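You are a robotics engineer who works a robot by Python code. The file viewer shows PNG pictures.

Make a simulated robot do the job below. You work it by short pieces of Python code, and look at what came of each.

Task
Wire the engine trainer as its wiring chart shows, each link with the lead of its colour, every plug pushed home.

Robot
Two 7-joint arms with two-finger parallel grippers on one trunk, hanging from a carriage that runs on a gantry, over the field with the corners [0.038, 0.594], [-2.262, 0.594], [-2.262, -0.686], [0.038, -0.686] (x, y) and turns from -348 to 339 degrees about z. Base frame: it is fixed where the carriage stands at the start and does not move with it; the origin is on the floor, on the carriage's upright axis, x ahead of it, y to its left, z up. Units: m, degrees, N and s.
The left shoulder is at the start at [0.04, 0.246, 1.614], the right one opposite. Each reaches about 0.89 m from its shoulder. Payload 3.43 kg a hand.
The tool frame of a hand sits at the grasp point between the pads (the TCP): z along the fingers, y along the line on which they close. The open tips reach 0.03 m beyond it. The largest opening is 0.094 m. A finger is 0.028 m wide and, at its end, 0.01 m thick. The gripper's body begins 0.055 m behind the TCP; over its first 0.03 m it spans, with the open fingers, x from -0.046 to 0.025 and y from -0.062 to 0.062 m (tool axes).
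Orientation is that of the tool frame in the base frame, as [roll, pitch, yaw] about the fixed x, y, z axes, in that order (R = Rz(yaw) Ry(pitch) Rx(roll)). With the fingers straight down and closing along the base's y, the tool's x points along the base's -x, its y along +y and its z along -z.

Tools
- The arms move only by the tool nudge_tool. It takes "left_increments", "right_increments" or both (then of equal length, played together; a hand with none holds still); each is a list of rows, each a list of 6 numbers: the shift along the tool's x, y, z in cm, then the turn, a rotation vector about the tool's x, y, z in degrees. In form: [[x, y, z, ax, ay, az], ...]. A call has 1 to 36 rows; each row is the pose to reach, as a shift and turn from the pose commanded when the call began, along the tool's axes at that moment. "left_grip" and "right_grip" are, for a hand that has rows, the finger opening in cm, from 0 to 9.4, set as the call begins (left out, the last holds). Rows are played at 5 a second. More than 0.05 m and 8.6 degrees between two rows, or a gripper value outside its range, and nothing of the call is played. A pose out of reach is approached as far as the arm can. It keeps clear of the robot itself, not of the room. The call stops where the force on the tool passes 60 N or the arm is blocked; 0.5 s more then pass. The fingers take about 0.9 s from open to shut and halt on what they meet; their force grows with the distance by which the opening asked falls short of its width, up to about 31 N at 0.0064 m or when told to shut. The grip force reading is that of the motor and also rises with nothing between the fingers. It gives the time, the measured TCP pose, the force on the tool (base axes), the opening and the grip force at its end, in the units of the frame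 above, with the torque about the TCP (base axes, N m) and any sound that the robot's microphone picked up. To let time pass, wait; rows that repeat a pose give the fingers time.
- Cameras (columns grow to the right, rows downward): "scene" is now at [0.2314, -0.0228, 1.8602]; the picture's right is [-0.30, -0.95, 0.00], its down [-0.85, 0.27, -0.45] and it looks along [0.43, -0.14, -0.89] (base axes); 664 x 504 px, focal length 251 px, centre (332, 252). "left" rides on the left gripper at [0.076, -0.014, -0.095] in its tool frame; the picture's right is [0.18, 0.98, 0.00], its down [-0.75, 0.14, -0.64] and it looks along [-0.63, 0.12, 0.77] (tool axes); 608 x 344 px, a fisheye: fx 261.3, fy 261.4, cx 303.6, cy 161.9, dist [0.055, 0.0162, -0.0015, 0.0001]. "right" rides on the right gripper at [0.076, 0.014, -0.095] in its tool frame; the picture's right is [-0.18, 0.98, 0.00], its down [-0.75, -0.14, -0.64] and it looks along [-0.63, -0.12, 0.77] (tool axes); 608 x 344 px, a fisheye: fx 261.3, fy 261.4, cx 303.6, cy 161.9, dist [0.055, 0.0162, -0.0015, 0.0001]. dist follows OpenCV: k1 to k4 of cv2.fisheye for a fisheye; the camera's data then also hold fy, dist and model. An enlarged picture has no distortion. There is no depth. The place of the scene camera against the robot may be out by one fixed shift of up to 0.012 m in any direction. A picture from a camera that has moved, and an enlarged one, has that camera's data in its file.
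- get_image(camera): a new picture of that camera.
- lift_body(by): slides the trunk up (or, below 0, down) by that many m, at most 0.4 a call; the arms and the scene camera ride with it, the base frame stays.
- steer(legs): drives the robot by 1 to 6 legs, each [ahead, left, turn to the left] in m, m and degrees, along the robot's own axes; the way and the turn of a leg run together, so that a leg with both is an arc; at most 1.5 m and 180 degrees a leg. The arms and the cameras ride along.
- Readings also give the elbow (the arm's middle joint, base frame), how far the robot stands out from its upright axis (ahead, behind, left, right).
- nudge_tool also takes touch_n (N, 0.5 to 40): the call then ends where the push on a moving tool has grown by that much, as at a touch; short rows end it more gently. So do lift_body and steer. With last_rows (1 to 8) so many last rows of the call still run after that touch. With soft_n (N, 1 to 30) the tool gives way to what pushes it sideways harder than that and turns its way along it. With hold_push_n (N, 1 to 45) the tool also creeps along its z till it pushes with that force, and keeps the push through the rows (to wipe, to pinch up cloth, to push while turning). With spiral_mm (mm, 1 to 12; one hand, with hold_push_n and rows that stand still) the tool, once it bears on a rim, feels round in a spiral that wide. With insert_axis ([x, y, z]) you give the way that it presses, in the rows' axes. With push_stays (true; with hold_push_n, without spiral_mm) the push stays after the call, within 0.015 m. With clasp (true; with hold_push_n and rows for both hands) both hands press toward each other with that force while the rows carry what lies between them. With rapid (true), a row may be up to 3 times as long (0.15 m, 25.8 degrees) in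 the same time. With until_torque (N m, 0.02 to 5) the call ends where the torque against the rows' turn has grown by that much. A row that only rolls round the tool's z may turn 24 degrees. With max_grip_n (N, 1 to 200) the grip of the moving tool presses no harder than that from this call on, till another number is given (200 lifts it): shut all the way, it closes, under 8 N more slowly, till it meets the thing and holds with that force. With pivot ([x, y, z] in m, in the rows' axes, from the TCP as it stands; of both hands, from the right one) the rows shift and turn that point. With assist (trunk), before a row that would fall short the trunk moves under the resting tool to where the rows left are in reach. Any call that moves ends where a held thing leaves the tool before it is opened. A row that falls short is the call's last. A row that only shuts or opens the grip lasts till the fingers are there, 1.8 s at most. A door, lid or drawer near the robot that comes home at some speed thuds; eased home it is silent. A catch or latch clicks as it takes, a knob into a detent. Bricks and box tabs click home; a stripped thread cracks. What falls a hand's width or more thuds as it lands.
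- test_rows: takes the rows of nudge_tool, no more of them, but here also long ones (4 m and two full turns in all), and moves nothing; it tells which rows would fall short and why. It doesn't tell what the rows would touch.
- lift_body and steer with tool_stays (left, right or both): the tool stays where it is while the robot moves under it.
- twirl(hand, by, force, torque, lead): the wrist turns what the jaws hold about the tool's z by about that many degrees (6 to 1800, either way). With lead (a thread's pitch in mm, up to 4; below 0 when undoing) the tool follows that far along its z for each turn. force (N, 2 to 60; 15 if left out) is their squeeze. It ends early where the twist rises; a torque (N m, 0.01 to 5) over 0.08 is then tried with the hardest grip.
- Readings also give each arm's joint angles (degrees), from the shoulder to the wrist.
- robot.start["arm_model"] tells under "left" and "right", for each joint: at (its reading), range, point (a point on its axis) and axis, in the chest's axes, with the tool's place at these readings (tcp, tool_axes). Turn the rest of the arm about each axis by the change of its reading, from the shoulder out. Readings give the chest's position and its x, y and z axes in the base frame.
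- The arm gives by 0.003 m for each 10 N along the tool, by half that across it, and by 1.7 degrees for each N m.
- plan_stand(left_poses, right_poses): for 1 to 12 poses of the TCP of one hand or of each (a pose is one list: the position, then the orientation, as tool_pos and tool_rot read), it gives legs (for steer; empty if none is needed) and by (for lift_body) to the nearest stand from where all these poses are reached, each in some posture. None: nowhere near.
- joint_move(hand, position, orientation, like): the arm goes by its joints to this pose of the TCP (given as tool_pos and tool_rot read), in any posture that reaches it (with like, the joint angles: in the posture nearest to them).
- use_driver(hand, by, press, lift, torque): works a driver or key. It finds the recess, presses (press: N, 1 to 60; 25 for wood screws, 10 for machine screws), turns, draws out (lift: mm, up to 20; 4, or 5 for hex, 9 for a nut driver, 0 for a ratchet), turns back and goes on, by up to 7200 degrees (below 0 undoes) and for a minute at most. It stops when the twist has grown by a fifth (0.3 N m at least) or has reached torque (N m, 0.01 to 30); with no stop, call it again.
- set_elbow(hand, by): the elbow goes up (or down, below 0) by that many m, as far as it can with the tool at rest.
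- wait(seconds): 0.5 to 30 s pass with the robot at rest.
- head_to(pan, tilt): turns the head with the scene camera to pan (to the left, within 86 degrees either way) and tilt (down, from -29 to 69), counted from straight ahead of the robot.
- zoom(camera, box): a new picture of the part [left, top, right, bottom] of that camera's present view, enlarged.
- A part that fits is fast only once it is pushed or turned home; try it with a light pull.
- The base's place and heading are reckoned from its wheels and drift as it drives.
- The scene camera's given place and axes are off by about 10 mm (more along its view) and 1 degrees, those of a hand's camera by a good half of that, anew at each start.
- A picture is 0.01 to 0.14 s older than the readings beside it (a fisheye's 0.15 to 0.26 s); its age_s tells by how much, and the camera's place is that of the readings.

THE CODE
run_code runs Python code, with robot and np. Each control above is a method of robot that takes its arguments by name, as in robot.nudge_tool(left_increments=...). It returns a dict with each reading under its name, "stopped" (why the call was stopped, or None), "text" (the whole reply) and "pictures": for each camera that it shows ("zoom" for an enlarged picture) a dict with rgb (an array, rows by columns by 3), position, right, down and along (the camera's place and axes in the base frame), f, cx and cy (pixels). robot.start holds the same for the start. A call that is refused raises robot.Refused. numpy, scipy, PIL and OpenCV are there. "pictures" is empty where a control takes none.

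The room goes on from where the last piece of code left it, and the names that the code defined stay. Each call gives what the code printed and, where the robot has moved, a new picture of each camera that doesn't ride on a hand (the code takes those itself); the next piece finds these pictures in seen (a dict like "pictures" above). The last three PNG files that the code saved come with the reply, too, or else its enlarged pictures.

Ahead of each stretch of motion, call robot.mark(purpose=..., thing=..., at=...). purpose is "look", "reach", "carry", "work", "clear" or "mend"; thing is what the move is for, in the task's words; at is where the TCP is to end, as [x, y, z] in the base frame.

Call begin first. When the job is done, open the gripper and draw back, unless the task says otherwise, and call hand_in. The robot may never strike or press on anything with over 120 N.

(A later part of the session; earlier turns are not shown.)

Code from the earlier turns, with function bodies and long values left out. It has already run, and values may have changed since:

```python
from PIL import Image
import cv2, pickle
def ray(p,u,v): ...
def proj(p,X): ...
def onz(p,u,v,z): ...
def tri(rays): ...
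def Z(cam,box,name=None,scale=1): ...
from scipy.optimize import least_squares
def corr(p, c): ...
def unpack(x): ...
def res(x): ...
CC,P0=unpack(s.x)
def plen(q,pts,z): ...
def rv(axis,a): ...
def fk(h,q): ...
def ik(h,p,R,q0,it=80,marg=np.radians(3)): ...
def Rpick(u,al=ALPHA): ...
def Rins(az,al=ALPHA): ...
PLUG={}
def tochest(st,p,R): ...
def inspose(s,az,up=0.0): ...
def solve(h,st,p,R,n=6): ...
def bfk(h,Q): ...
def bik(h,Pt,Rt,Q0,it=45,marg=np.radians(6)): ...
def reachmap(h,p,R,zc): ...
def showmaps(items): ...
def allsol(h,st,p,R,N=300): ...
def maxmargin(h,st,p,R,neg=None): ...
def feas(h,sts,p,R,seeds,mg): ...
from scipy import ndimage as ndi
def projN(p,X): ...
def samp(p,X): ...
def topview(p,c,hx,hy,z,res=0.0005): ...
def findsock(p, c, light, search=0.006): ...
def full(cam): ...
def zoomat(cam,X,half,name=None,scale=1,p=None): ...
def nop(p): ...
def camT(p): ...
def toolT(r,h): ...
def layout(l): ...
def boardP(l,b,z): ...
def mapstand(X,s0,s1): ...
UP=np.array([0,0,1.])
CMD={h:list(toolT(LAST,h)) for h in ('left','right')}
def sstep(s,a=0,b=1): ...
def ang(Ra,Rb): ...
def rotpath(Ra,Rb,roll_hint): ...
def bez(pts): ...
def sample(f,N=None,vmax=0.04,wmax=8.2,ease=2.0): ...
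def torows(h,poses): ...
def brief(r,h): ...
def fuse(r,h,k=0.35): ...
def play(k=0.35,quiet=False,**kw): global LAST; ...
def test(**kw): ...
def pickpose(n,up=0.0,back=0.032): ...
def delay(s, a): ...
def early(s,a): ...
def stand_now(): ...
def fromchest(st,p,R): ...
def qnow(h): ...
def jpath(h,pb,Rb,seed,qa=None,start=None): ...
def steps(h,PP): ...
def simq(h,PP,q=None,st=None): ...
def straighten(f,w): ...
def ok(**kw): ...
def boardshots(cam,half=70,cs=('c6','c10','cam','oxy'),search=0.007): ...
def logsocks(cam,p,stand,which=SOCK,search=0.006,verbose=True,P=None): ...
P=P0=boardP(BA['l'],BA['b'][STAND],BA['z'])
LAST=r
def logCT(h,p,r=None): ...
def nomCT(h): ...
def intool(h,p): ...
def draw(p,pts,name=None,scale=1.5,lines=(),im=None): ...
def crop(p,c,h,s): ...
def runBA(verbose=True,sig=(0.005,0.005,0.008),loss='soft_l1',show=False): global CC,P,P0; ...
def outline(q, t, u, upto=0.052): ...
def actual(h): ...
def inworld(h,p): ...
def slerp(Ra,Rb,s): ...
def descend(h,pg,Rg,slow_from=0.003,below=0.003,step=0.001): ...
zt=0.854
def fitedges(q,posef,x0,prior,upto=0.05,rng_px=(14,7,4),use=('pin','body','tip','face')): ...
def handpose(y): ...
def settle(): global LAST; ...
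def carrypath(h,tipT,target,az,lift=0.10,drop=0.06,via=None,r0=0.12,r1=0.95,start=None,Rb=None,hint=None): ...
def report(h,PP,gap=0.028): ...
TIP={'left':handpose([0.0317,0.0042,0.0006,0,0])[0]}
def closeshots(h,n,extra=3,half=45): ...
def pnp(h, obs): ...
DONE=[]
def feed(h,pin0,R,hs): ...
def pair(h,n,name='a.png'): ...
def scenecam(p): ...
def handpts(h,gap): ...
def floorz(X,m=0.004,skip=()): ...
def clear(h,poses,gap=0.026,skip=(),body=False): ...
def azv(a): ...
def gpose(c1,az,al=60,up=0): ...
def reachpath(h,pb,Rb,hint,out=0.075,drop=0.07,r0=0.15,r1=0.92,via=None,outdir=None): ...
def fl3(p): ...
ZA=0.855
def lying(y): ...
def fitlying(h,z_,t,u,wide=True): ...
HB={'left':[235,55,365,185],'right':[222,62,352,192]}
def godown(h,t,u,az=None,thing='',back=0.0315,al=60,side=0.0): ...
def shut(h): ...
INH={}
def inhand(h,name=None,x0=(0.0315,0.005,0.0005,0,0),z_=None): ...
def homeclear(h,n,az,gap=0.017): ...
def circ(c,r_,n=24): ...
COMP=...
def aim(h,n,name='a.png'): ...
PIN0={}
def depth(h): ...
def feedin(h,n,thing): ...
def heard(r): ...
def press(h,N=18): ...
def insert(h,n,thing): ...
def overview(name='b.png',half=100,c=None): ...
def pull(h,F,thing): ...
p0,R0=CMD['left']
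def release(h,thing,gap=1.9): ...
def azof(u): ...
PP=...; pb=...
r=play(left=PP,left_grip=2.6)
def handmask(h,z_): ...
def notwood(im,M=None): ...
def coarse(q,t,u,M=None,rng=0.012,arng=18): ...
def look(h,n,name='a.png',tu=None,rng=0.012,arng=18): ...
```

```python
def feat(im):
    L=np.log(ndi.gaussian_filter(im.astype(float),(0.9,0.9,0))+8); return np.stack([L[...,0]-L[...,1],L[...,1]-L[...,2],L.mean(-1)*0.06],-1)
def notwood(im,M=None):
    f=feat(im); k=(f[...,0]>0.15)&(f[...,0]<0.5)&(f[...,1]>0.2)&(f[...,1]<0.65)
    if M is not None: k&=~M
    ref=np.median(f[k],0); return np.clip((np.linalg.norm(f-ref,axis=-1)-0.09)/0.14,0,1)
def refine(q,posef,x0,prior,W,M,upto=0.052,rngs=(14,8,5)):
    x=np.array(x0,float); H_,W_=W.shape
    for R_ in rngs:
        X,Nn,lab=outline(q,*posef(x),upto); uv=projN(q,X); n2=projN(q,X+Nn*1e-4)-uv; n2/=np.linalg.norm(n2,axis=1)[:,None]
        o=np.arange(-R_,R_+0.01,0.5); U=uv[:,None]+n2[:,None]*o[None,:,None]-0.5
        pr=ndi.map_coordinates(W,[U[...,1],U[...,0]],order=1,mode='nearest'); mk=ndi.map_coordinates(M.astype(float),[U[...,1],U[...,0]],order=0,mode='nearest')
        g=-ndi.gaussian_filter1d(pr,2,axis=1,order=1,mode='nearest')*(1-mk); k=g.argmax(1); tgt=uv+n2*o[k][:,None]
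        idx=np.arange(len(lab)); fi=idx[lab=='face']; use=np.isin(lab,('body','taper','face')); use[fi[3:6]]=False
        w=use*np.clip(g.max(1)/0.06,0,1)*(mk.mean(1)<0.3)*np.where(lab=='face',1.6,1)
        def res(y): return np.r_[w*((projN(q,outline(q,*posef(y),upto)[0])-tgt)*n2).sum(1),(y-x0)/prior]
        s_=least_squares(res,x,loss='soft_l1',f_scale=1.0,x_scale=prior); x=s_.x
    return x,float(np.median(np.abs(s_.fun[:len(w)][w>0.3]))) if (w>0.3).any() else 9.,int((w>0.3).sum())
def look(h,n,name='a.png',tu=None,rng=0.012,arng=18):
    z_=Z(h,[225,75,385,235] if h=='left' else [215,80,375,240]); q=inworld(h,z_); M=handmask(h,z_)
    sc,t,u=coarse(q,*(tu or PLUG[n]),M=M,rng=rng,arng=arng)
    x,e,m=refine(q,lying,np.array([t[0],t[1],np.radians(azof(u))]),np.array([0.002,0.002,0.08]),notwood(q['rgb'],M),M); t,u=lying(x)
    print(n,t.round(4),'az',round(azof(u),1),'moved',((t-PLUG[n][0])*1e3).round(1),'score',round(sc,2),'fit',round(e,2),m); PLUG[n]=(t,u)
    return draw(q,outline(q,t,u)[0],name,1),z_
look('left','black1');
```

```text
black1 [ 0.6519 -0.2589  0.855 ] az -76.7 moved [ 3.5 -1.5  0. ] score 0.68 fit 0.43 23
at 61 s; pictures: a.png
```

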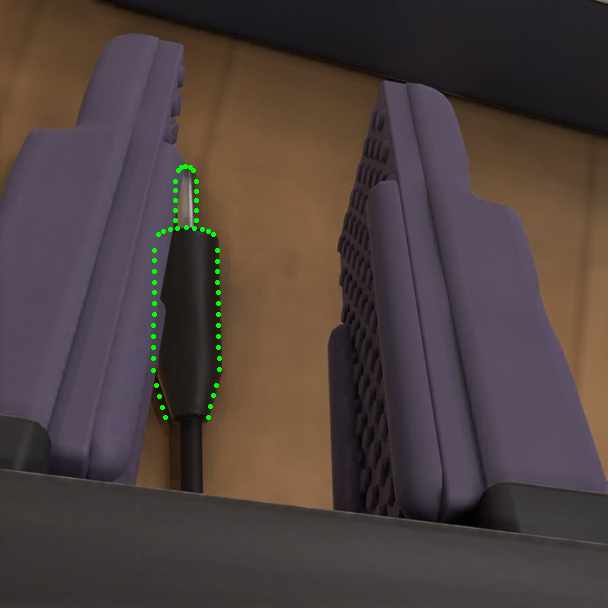

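```python
def grab(h,n,thing,az=None,back=0.032,side=0.0):
    zc=godown(h,*PLUG[n],az,thing,back=back,side=side)
    if not 0.847<zc<0.8525: print('touch at an odd height'); Z(h,HB[h],'a.png'); return False
    r=play(**{h:[tuple(CMD[h])]*3,h+'_grip':0},k=0.5,quiet=True); print('gap',r[h+'_finger_gap'],r[h+'_grasp_force'])
    inhand(h,'a.png',x0=(back,0.005,0.0004*(1 if h=='left' else -1),0,0))
    return 0.009<r[h+'_finger_gap']<0.0108 and 0.030<INH[h][0]<0.035
g=grab('left','black1','black lead, first plug'); print(g)
print([(az,homeclear('left','crank',az)) for az in (20,30,35,40,50)])
f,ph=carrypath('left',TIP['left'],P['crank']+UP*0.015,33,lift=0.14,drop=0.08,hint=-110); PP=sample(f,vmax=0.035); print(ph); report('left',PP,0.012)
```

```text
body clear 14
t 65.4 stop stopped in row 16 (left hand): the force on the tool changed by as much as was asked; the commanded pose now lies on the row's line, as far along as the tool got left pos [0.6395, -0.2085, 0.8768] F [-0.3, -0.3, -0.3] gap 0.0259 0.1 q [58, 68, -112, 72, 14, 43, -116] chest z 1.3333
  > left joints allow a turn about the tool's z of: [70.0, -360.0]
  > stopped in row 16 (left hand): the force on the tool changed by as much as was asked; the commanded pose now lies on the row's line, as far along as the tool got
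  off mm [-0.7  0.8  3.5] deg 0.26
corner z 0.8497
gap 0.0101 30.8
in hand [30.1  5.   0.3] [-0.   1.3] 0.77
True
[(20, (np.float64(5.8), 'crank')), (30, (np.float64(3.0), 'crank')), (35, (np.float64(-0.0), 'crank')), (40, (np.float64(-2.8), 'crank')), (50, (np.float64(-4.6), 'crank'))]
-125.65081078862453
21 (np.float64(0.0291), np.float64(7.9)) clear [9, 34, 60, 75, 86, 94, 101, 98, 88, 83, 81, 74, 65, 60, 55, 51, 47, 40, 47, 40, 31]
[[  85.   71. -111.   85.  -34.   37.  -85.    0.]
 [  90.   47. -110.   66.  -64.   41.  -43.    0.]
 [  84.   16. -136.   28.  -72.   66.  -23.    0.]] maxerr 0.0
in reach True
at 67 s; pictures: scene, a.png
```

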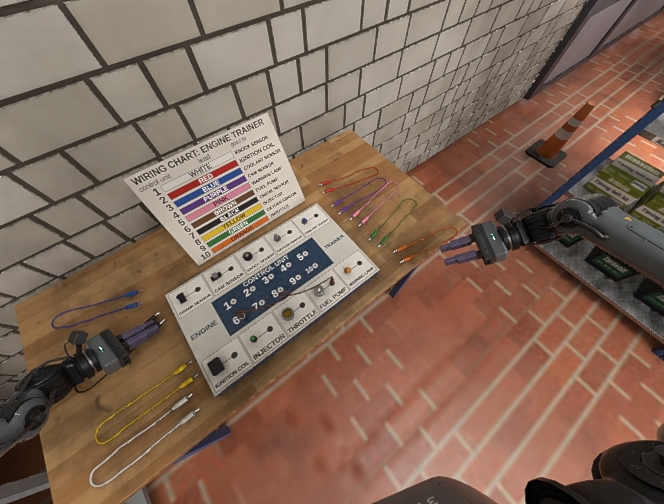

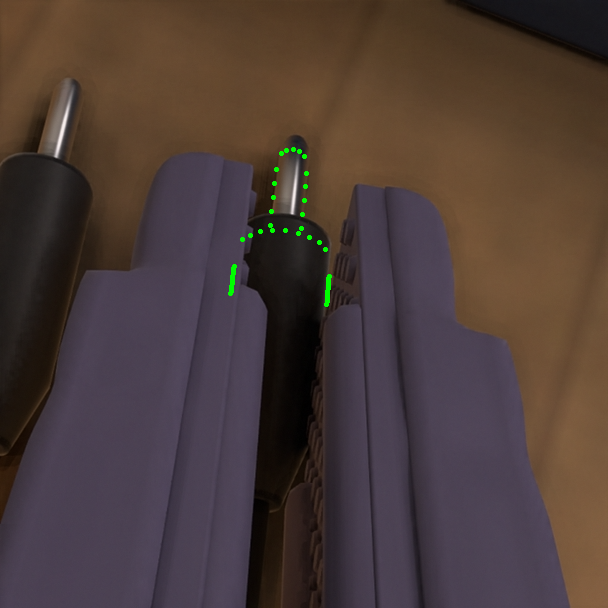

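```python
def inhand(h,name=None,x0=(0.032,0.005,0.0004,0,0),z_=None,rng=0.005):
    z_=z_ or Z(h,HB[h]); qt=intool(h,z_); im=ndi.gaussian_filter(np.log(qt['rgb'].astype(float)+15),(0.8,0.8,0)); x0=np.array(x0,float); best=(-1,)
    S=lambda U: np.stack([ndi.map_coordinates(im[...,c],[U[:,1]-0.5,U[:,0]-0.5],order=1) for c in range(3)],-1)
    for b in x0[0]+np.arange(-rng,rng+1e-9,0.00015):
        for s in x0[2]+np.arange(-0.0008,0.00081,0.0002):
            x=x0.copy(); x[0]=b; x[2]=s; X,Nn,lab=outline(qt,*handpose(x),0.022); uv=projN(qt,X); n2=projN(qt,X+Nn*1e-4)-uv; n2/=np.linalg.norm(n2,axis=1)[:,None]
            g=np.minimum(np.linalg.norm(S(uv+1.5*n2)-S(uv-1.5*n2),axis=1),0.8); sc=g[lab=='face'].mean()*2+g[lab=='tip'].mean()*0.6+g[lab=='pin'].mean()*0.8
            if sc>best[0]: best=(sc,x)
    sc,x=best; INH[h]=x; TIP[h]=handpose(x)[0]; print('in hand',(x[:3]*1e3).round(1),'score',round(sc,2))
    return draw(qt,outline(qt,*handpose(x),0.019)[0][::1],name,1)
inhand('left','b.png')
COMP['crank']=(0.009,0.022)
print([(az,homeclear('left','crank',az)) for az in (35,40,45)])
f,ph=carrypath('left',TIP['left'],P['crank']+UP*0.015,40,lift=0.13,drop=0.07,hint=-110); PP=sample(f,vmax=0.035)
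if report('left',PP,0.012) and INH['left'][0]>0.031:
    robot.mark(purpose='carry',thing='black lead, first plug to the crank sensor',at=fl3(PP[-1][0]))
    r=play(left=PP); settle(); aim('left','crank'); ov=overview('c.png',100,[0.58,-0.3,0.87])
```

```text
in hand [32.6  5.  -0.4] score 1.54
[(35, (np.float64(4.9), 'crank')), (40, (np.float64(2.1), 'crank')), (45, (np.float64(0.0), 'crank'))]
21 (np.float64(0.0264), np.float64(8.06)) clear [9, 35, 58, 71, 81, 88, 95, 92, 84, 79, 75, 74, 66, 60, 54, 47, 44, 54, 47, 42, 34]
[[  84.   71. -110.   85.  -32.   37.  -83.    0.]
 [  88.   50. -108.   69.  -61.   38.  -37.    0.]
 [  85.   23. -121.   35.  -74.   52.  -17.    0.]] maxerr 0.0
in reach True
t 71.3 stop None left pos [0.6739, -0.3649, 0.9559] F [0.5, -0.7, -0.8] gap 0.01 31.3 q [87, 25, -124, 41, -69, 53, -10] chest z 1.3297
  > left joints allow a turn about the tool's z of: [190.0, -200.0]
  off mm [-0.1 -0.2  0.5] deg 0.44
in hand [32.3  5.  -0. ] score 2.02
seen ['crank', 'cam'] pose fix [ 1.6 -1.1 -0.9] [ 0.03 -0.01 -0.02] 0.32 tip-socket [ 2.2 -1.3 14.3]
at 72 s; pictures: scene, b.png, a.png, c.png
```

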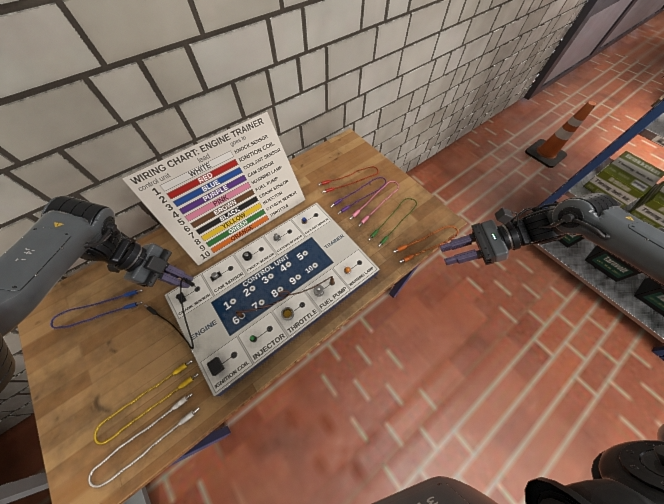

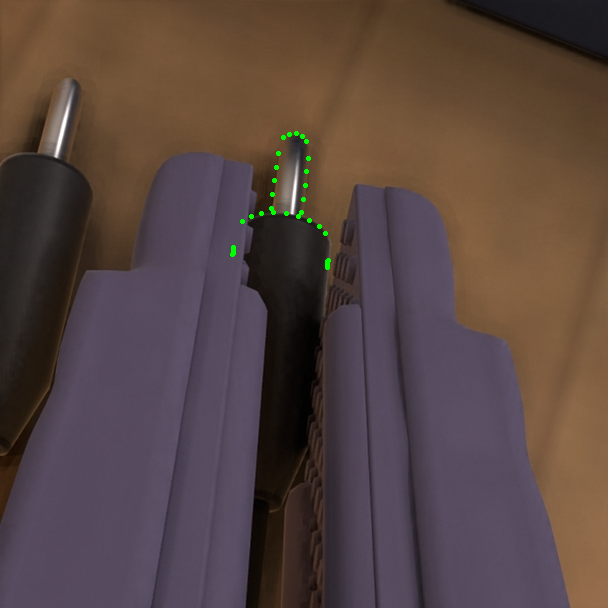

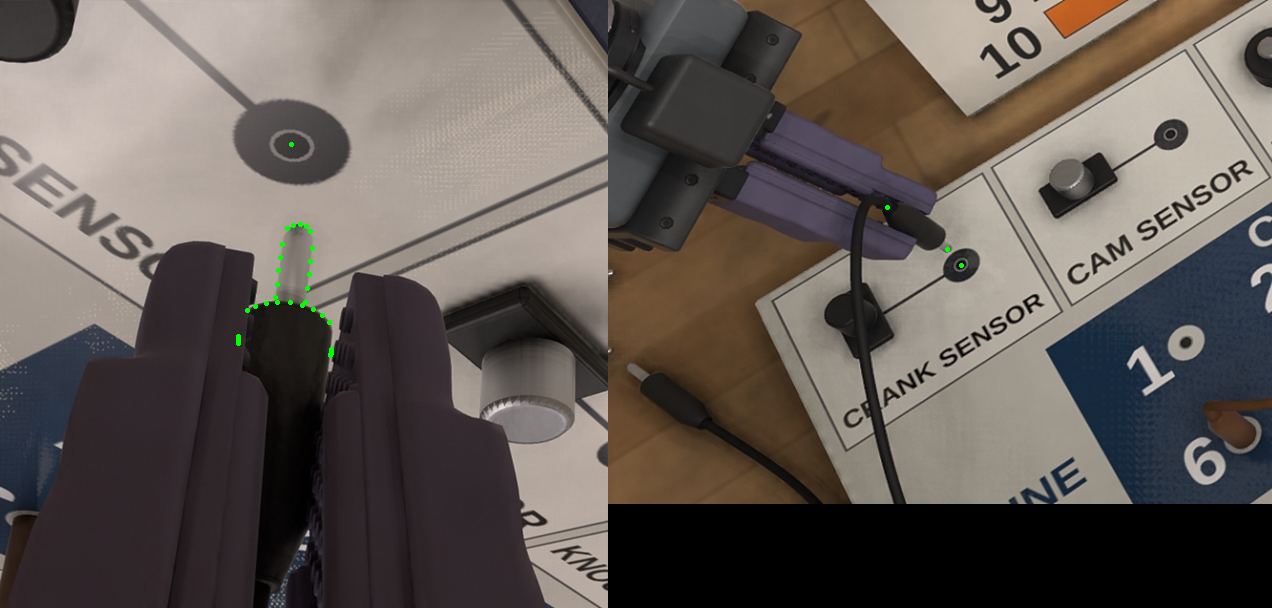

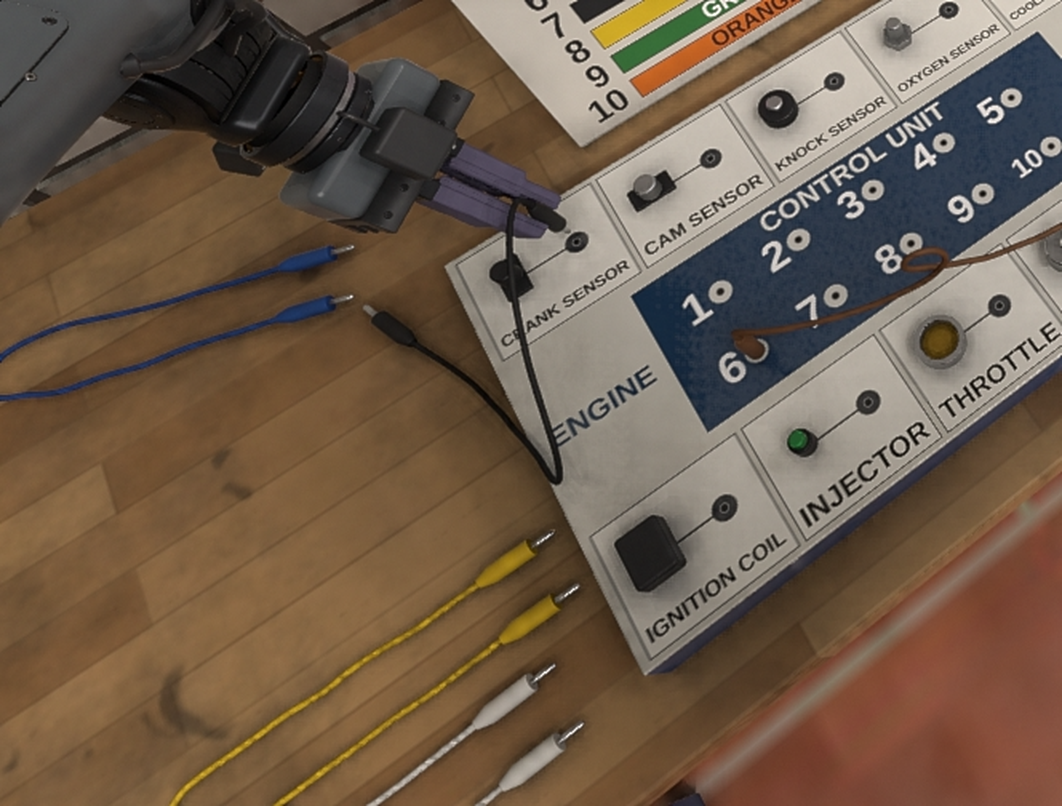

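```python
print(insert('left','crank','black plug into the crank sensor'))
zB=zoomat('scene',np.array([0.69,-0.245,zt]),30,'b.png',1)
```

```text
fed 8.6 stop False F [0.7, -1.3, 1.8]
pressed 16.0 F [-3.6, -0.5, 17.4] ['heard: snap'] None
pulled: depth 16.3 F [1.2, -3.5, -1.6] []
True
at 76 s; pictures: scene, a.png, b.png
```

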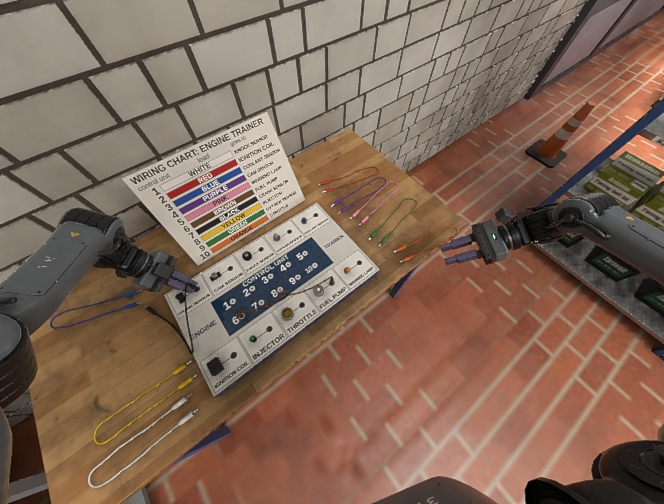

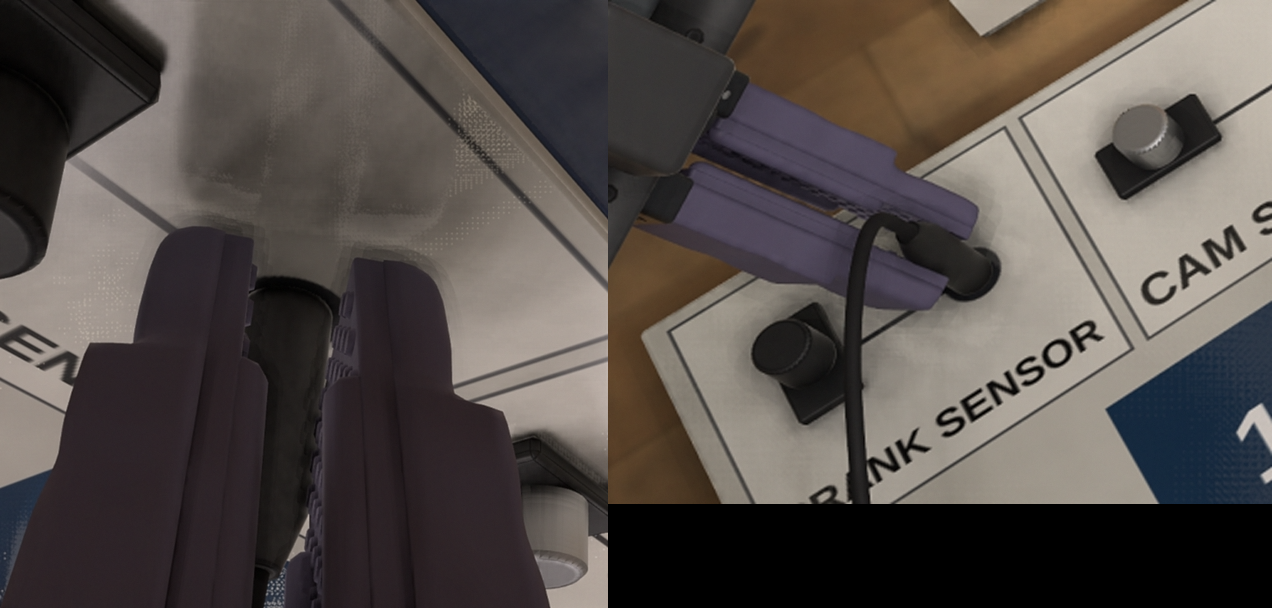

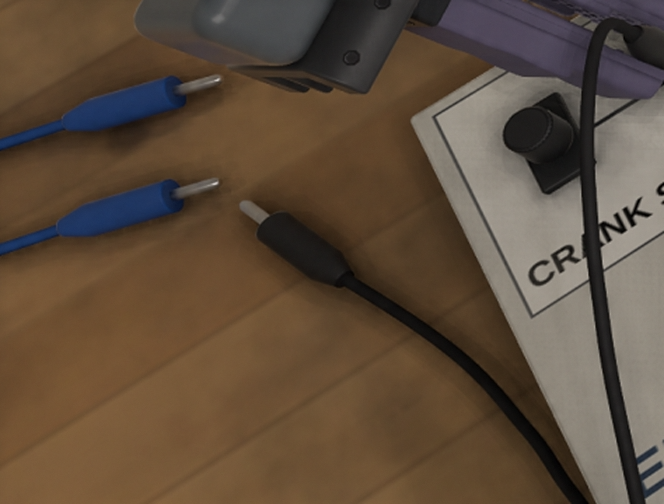

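```python
def byscene(n,z_,tip,rear,s=1):
    q=corr(z_,CC['scene']); a=onz(q,tip[0]/s,tip[1]/s,ZA); b=onz(q,rear[0]/s,rear[1]/s,ZA); u=(a-b)/np.linalg.norm(a-b)
    PLUG[n]=((a+b)/2+0.026*u,u); print(n,PLUG[n][0].round(4),'az',round(azof(u),1),'len',round(np.linalg.norm(a-b),4))
def azscan(h,n,azs,gap=0.036):
    t,u=PLUG[n]; print([(az,clear(h,[gpose(t-0.036*u+0.004*azv(az),az)],gap,body=True)[0]) for az in azs])
byscene('black2',zB,(241,202),(346,277)); azscan('left','black2',range(20,-31,-5))
```

```text
black2 [ 0.7273 -0.2276  0.855 ] az 21.9 len 0.0522
[(20, -18), (15, -6), (10, -6), (5, -6), (0, -6), (-5, -6), (-10, 14), (-15, 14), (-20, 14), (-25, 14), (-30, 14)]
at 76 s; pictures: none, as the robot has not moved
```

```python
def goto_plug(h,n,thing,az=None,gap=2.8,hint=None,via=None,go=True,**kw):
    t,u=PLUG[n]; az=azof(u) if az is None else az; pb,Rb=gpose(t-0.036*u+0.004*azv(az),az,60,0.045)
    f,ph=reachpath(h,pb,Rb,(100 if h=='left' else -100) if hint is None else hint,via=via,**kw); PP=sample(f); print('roll',round(ph))
    if not report(h,PP,gap/100) or not go: return False
    robot.mark(purpose='reach',thing=thing,at=fl3(pb))
    r=play(**{h:PP,h+'_grip':gap},k=0.5); settle(); look(h,n); return True
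release('left','black plug in the crank sensor',1.8)
goto_plug('left','black2','black lead, second plug',az=-10,gap=4.4)
```

```text
released 0.0177 [-0.9, 0.0, -0.5] []
roll 65
17 (np.float64(0.0285), np.float64(7.78)) clear [-9, 22, 43, 49, 67, 72, 75, 78, 93, 90, 85, 78, 70, 70, 76, 56, 46]
[[  91.   53. -106.   78.  -60.   16.  -16.    0.]
 [  87.   72. -112.  108.  -27.  -28.  -45.    0.]
 [  73.   67. -126.  103.   25.  -43.  -85.    0.]] maxerr 0.0
in reach True
t 81.2 stop None left pos [0.6783, -0.2401, 0.9223] F [0.7, -0.3, -0.8] gap 0.0437 0.0 q [69, 68, -122, 103, 25, -43, -87] chest z 1.3325
  > left joints allow a turn about the tool's z of: [90.0, -270.0]
  off mm [-0.9 -1.7 -0. ] deg 0.22
black2 [ 0.727  -0.2263  0.855 ] az 21.7 moved [-0.4  1.3  0. ] score 0.98 fit 2.05 38
at 82 s; pictures: scene, a.png
```

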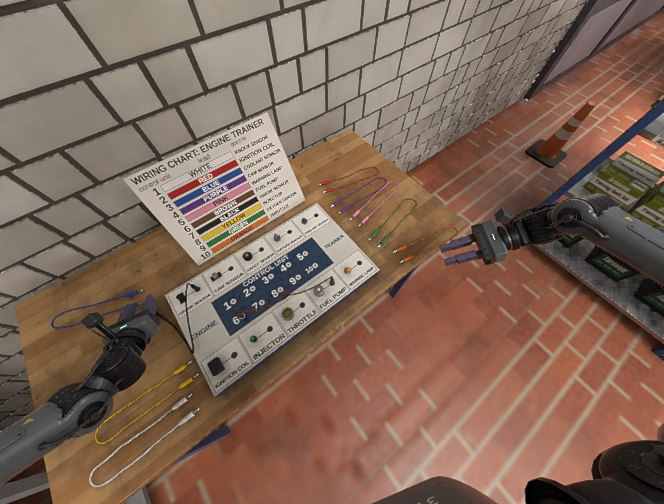

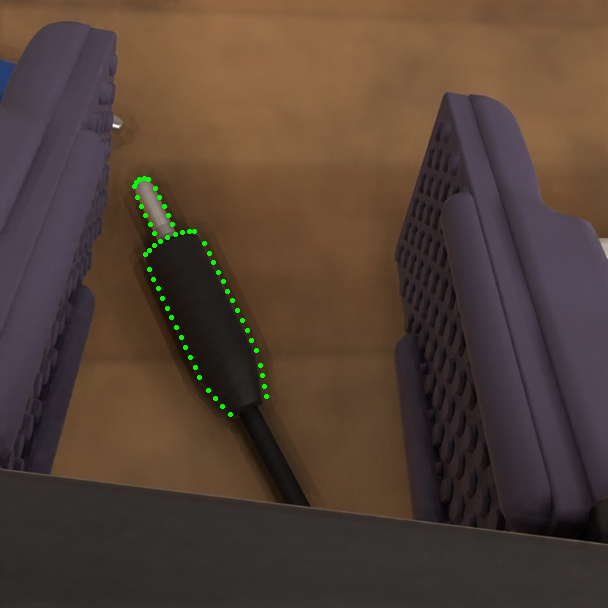

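```python
def grab(h,n,thing,az=None,back=0.032,side=0.0):
    zc=godown(h,*PLUG[n],az,thing,back=back,side=side)
    if not 0.847<zc<0.8528: print('touch at an odd height'); Z(h,HB[h],'a.png'); return False
    r=play(**{h:[tuple(CMD[h])]*3,h+'_grip':0},k=0.5,quiet=True); print('gap',r[h+'_finger_gap'],r[h+'_grasp_force'])
    inhand(h,'b.png',x0=(back,0.005,0.0002*(1 if h=='left' else -1),0,0))
    return 0.009<r[h+'_finger_gap']<0.0108 and 0.0305<INH[h][0]<0.035
def carry(h,n,az,thing,hint,go=True,up=0.015,off=(0,0,0),**kw):
    print('home clear',homeclear(h,n,az))
    f,ph=carrypath(h,TIP[h],P[n]+UP*up+np.array(off),az,hint=hint,**kw); PP=sample(f,vmax=0.035); print('roll',round(ph))
    if not report(h,PP,0.012) or not go: return False
    robot.mark(purpose='carry',thing=thing,at=fl3(PP[-1][0]))
    r=play(**{h:PP}); settle(); return aim(h,n)
if grab('left','black2','black lead, second plug',az=-10,back=0.0315):
    print(carry('left','c7',25,'black lead, second plug to control unit 7',0,lift=0.15,drop=0.11,via=[[0.58,-0.38,1.01]])); ov=overview('c.png')
```

```text
body clear 14
t 85.4 stop stopped in row 15 (left hand): the force on the tool changed by as much as was asked; the commanded pose now lies on the row's line, as far along as the tool got left pos [0.6792, -0.2371, 0.8769] F [-0.3, 0.0, 1.2] gap 0.0437 0.1 q [64, 62, -122, 95, 30, -41, -86] chest z 1.3325
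  > left joints allow a turn about the tool's z of: [100.0, -280.0]
  > stopped in row 15 (left hand): the force on the tool changed by as much as was asked; the commanded pose now lies on the row's line, as far along as the tool got
  off mm [-0.   0.   3.6] deg 0.22
corner z 0.8498
gap 0.01 30.9
in hand [31.8  5.   0.4] score 1.64
home clear (np.float64(24.8), 'c6 plug')
roll -47
17 (np.float64(0.0349), np.float64(8.19)) clear [10, 35, 62, 93, 77, 91, 103, 112, 118, 121, 122, 117, 69, 92, 66, 41, 33]
[[  83.   73. -105.  122.  -36.  -42.  -43.    0.]
 [  89.   47.  -95.  105.  -72.    4.    4.    0.]
 [  80.   27.  -99.   73.  -74.   26.    1.    0.]] maxerr 0.0
in reach True
t 90.7 stop None left pos [0.5294, -0.494, 0.9542] F [-0.6, 0.2, 1.1] gap 0.01 30.9 q [84, 27, -106, 75, -68, 30, 5] chest z 1.332
  > left joints allow a turn about the tool's z of: [200.0, -170.0]
  off mm [ 0.8  0.9 -0.4] deg 0.14
in hand [32.2  5.  -0. ] score 2.22
seen ['c7', 'c2', 'c3', 'c4', 'c8', 'c9', 'inj', 'ign'] pose fix [ 2.7 -0.3 -0.3] [ 0.11 -0.22  0.01] 0.5 tip-socket [ 3.   0.3 14.1]
True
at 91 s; pictures: scene, b.png, a.png, c.png
```

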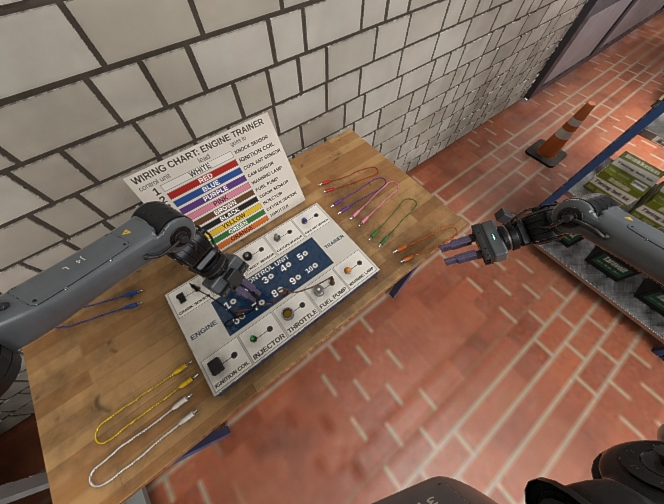

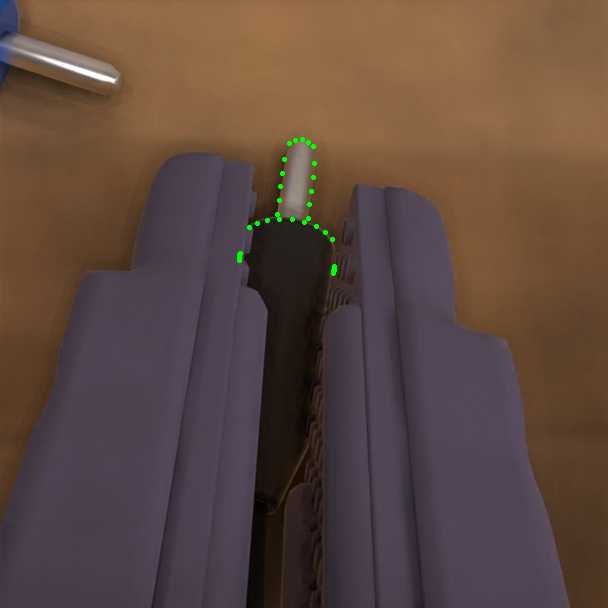

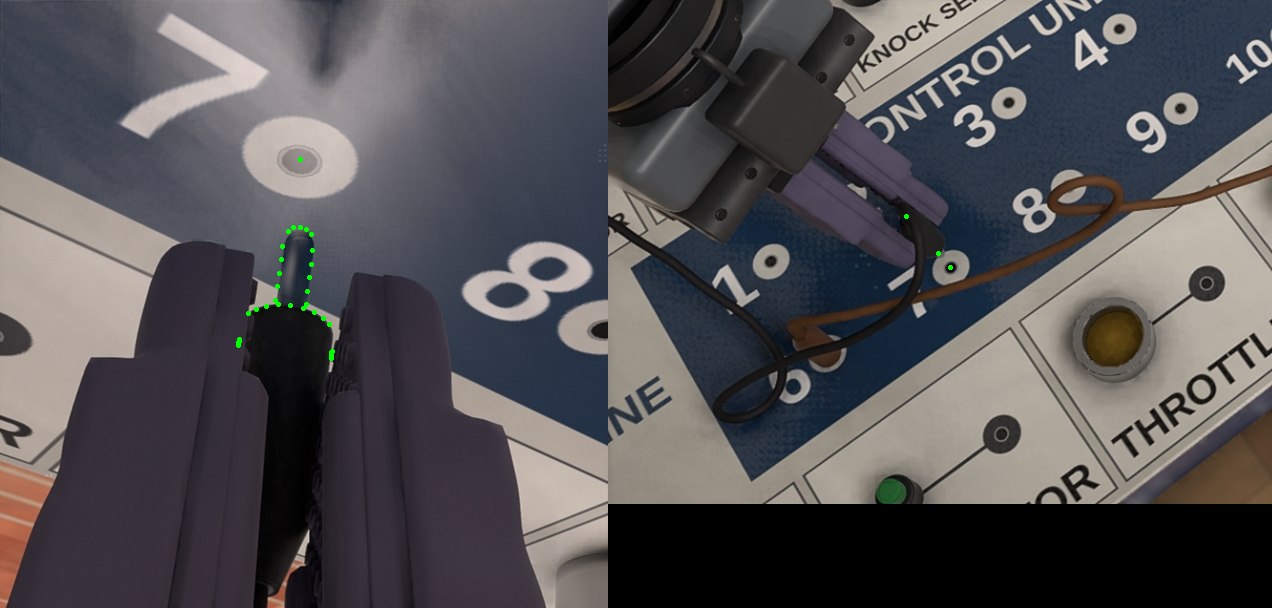

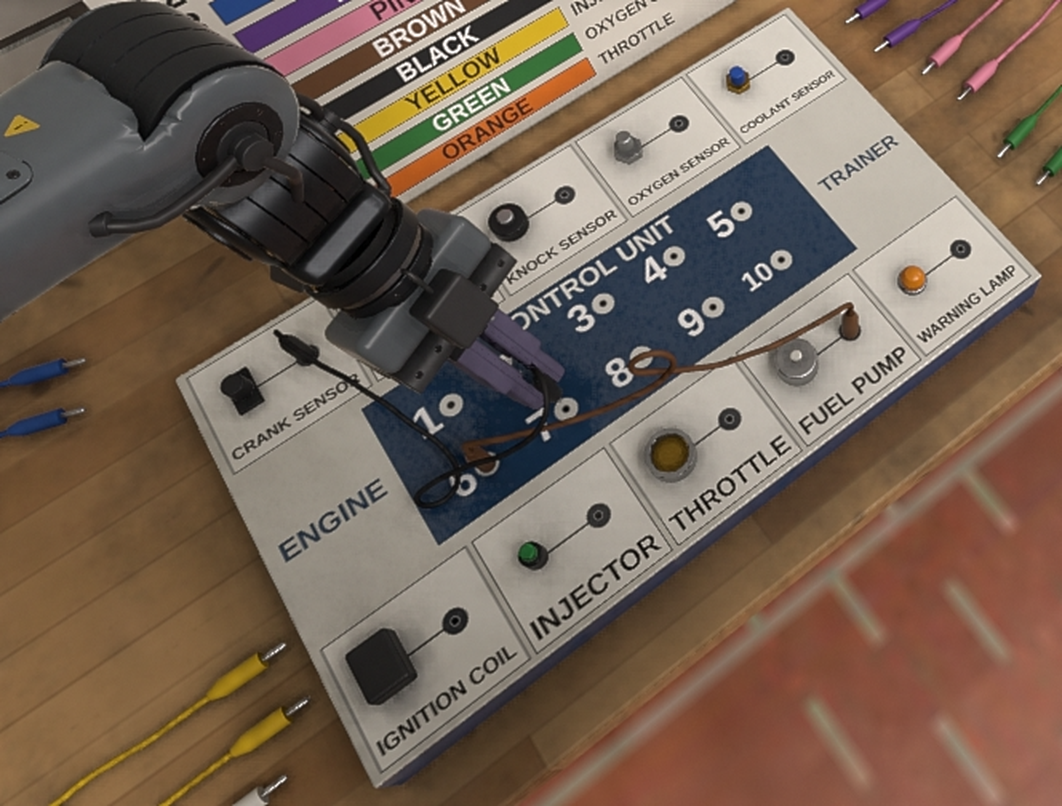

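```python
print(insert('left','c7','black plug into control unit 7')); runBA()
```

```text
fed -0.7 stop True F [0.8, 1.4, 1.2]
NOT IN
False
n 164 rms 0.48 z 0.8893 +- 0.0005 corner [13.5  0.9 29.9]
scene [ 1.5  8.9 -7.5] [ 0.85 -0.11 -0.19] sd [0.9 1.1 0.7]
left [4.5 5.7 9.1] [ 0.01 -0.02 -0.21] sd [0.2 0.4 0.5]
right [ 0.3 -3.2  5.3] [-0.07 -0.41  1.07] sd [0.2 0.4 0.6]
{0: ([0.56, -0.566], -0.06), 1: ([0.5601, -0.5659], -0.01)}
at 93 s; pictures: scene, a.png
```

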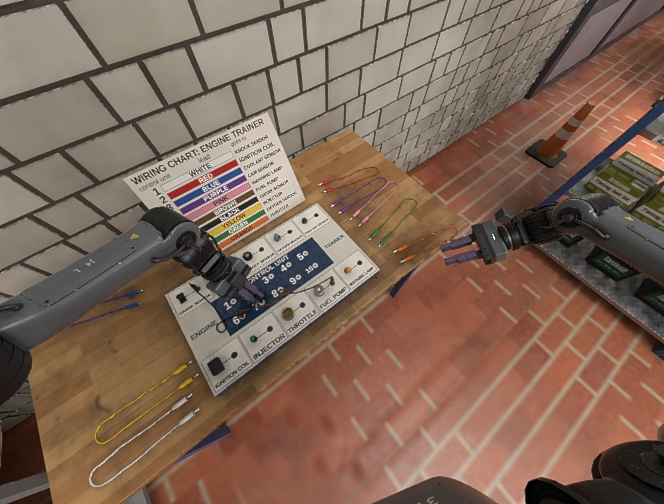

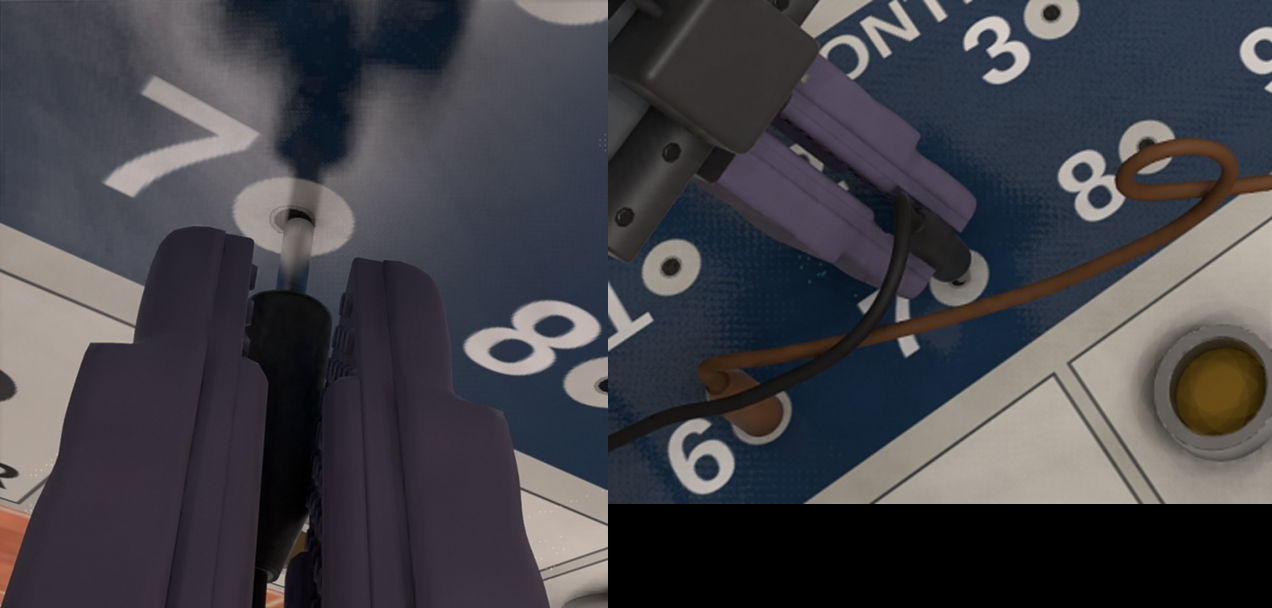

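```python
HH=0.0045
def retry(h,n,thing,shift):
    p0,R0=CMD[h]; p1=p0+np.array(shift)
    robot.mark(purpose='work',thing=thing,at=fl3(PIN0[h]-UP*0.016))
    r=play(**{h:[(p1+UP*z,R0) for z in (0.0003,-0.001,-0.003,-0.0055,-0.008)]},touch_n=6,quiet=True,k=0.0); d=depth(h); print('fed',round(d,1),'stop',bool(r['stopped']),'F',r[h+'_wrist_force'])
    if d<3.5: print('NOT IN'); pair(h,n); return False
    snap,F=press(h)
    if not snap: print('NO SNAP'); pair(h,n); return False
    good=pull(h,F,thing); pair(h,n)
    if good: DONE.append(n)
    return good
print(retry('left','c7','black plug into control unit 7',0.001*azv(25)))
ov=overview()
```

```text
fed 7.1 stop False F [-0.6, 1.4, 2.5]
pressed 15.2 F [-3.7, 4.9, 18.2] ['heard: snap'] None
pulled: depth 14.3 F [1.1, 1.6, -5.9] []
True
at 97 s; pictures: scene, a.png, b.png
```

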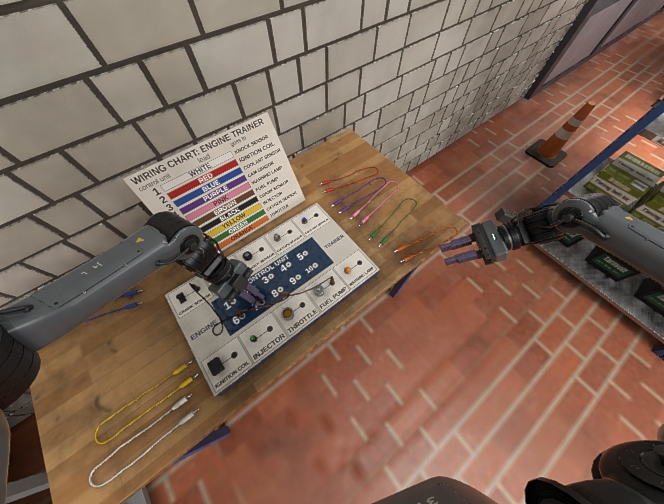

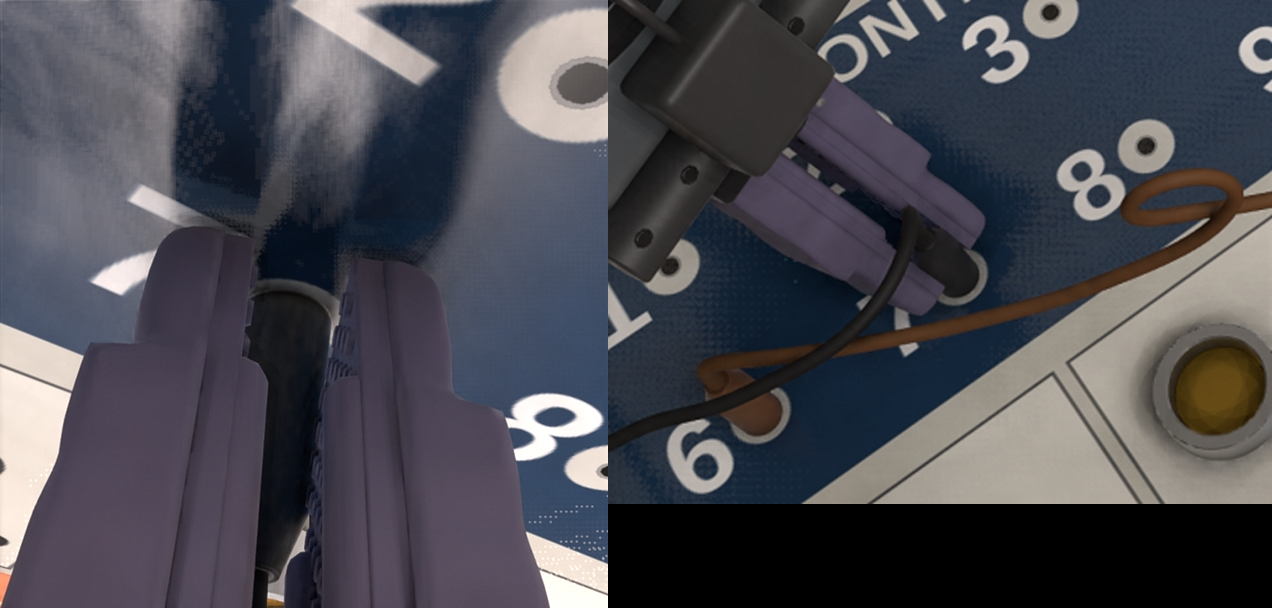

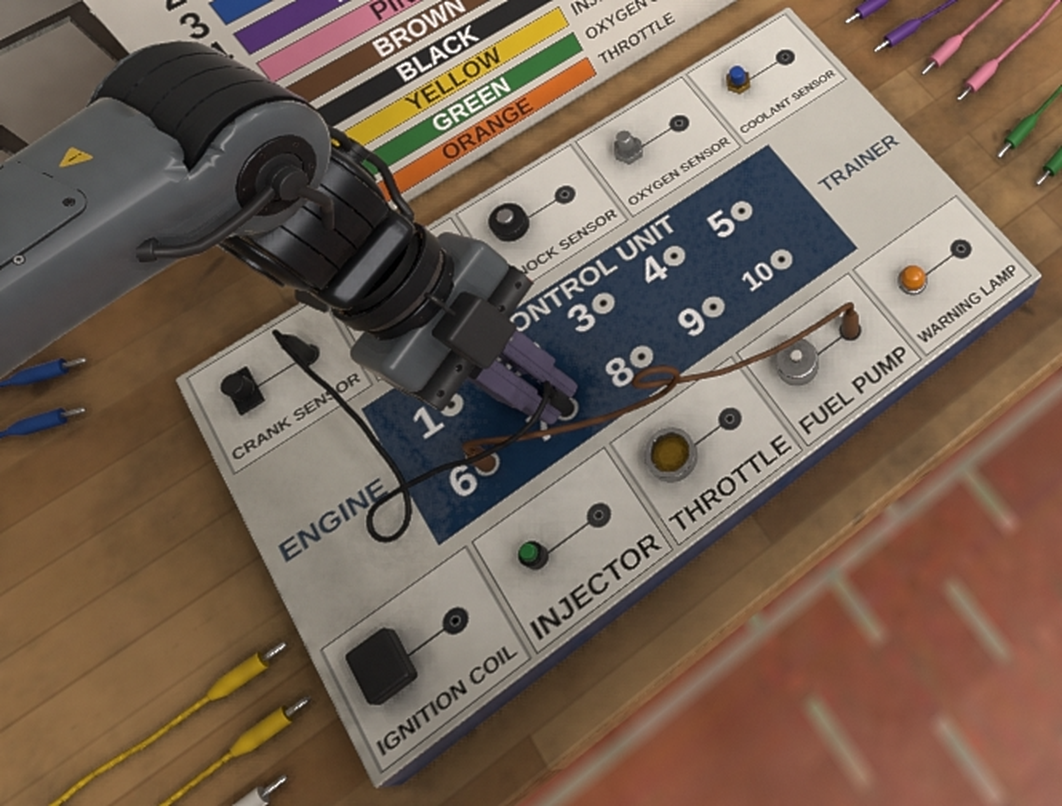

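```python
za_=Z('left',[275,95,320,140])
p0,R0=CMD['left']; robot.mark(purpose='work',thing='black plug into control unit 7',at=fl3(p0))
r=play(left=[(p0-UP*0.004,R0)]*4,quiet=True,k=1.0); print(depth('left'),r['left_wrist_force'],heard(r))
zb_=Z('left',[275,95,320,140]); Image.fromarray(np.hstack([za_['rgb'],zb_['rgb']])).save('a.png')
```

```text
14.472338231384496 [0.7, 3.1, 3.6] []
at 98 s; pictures: scene, a.png
```

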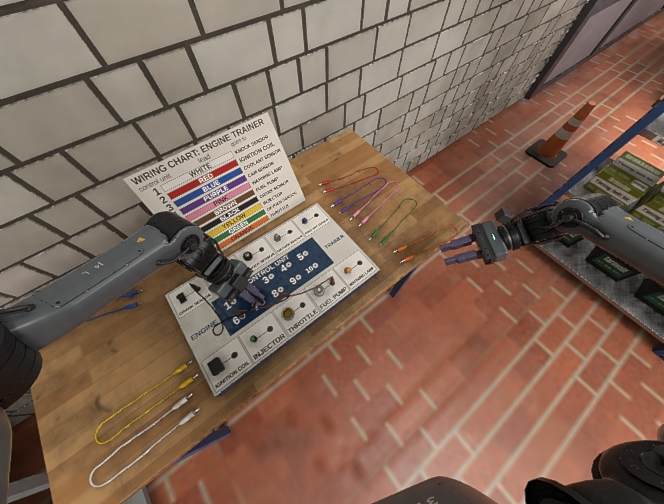

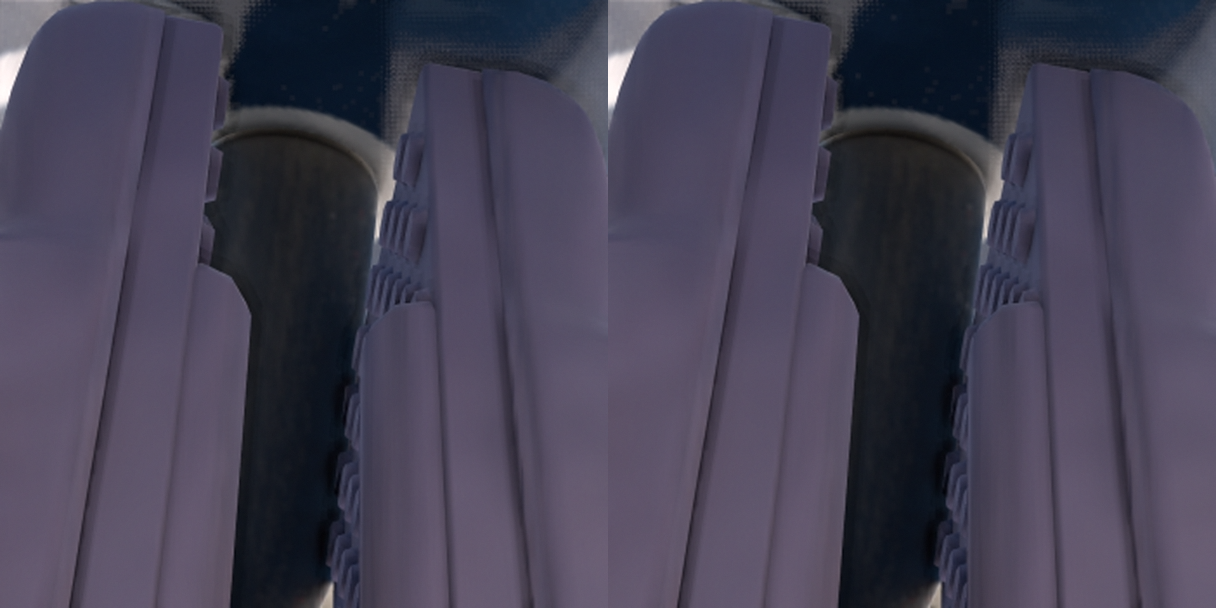

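```python
def pull(h,F,thing):
    p0,R0=CMD[h]; rise=(F+3.5)*0.00040; d0=depth(h)
    robot.mark(purpose='work',thing=thing+', light pull',at=fl3(p0))
    r=play(**{h:[(p0+UP*rise*s,R0) for s in (0.65,1,1,1)]},quiet=True,k=1.0)
    print('pulled: depth',round(depth(h),1),'F',r[h+'_wrist_force'],heard(r)); return d0-depth(h)<1.5
def grab(h,n,thing,az=None,back=0.0318,side=0.0):
    zc=godown(h,*PLUG[n],az,thing,back=back,side=side)
    if not 0.847<zc<0.8528: print('touch at an odd height'); Z(h,HB[h],'a.png'); return False
    return closeon(h)
def closeon(h):
    r=play(**{h:[tuple(CMD[h])]*3,h+'_grip':0},k=0.5,quiet=True); print('gap',r[h+'_finger_gap'],r[h+'_grasp_force'])
    inhand(h,'b.png',x0=(0.0323,HH,0.0002*(1 if h=='left' else -1),0,0))
    return 0.009<r[h+'_finger_gap']<0.0108 and 0.031<INH[h][0]<0.0355
release('left','black plug in control unit 7',1.8)
goto_plug('left','yellow1','yellow lead, first plug',gap=2.6,hint=120)
```

```text
released 0.018 [-0.5, -0.4, -0.3] []
roll 130
21 (np.float64(0.0294), np.float64(8.06)) clear [12, 37, 48, 55, 60, 63, 66, 49, 56, 72, 70, 68, 66, 63, 60, 56, 61, 75, 74, 56, 46]
[[  88.   53. -107.   97.  -52.   27.  -36.    0.]
 [  84.   81. -114.  113.  -30.   26.  -98.    0.]
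 [  72.   88. -125.  106.   -4.   37. -141.    0.]] maxerr 0.0
in reach True
t 104.4 stop None left pos [0.4599, -0.2242, 0.9187] F [0.0, -0.4, 0.7] gap 0.0259 0.1 q [66, 88, -119, 106, -3, 37, -140] chest z 1.332
  > left joints allow a turn about the tool's z of: [30.0, -310.0]
  off mm [-1.   1.4 -3.6] deg 0.59
yellow1 [ 0.4579 -0.2734  0.855 ] az -91.4 moved [-2.4  3.1  2.3] score 0.94 fit 1.38 32
at 105 s; pictures: scene, a.png
```

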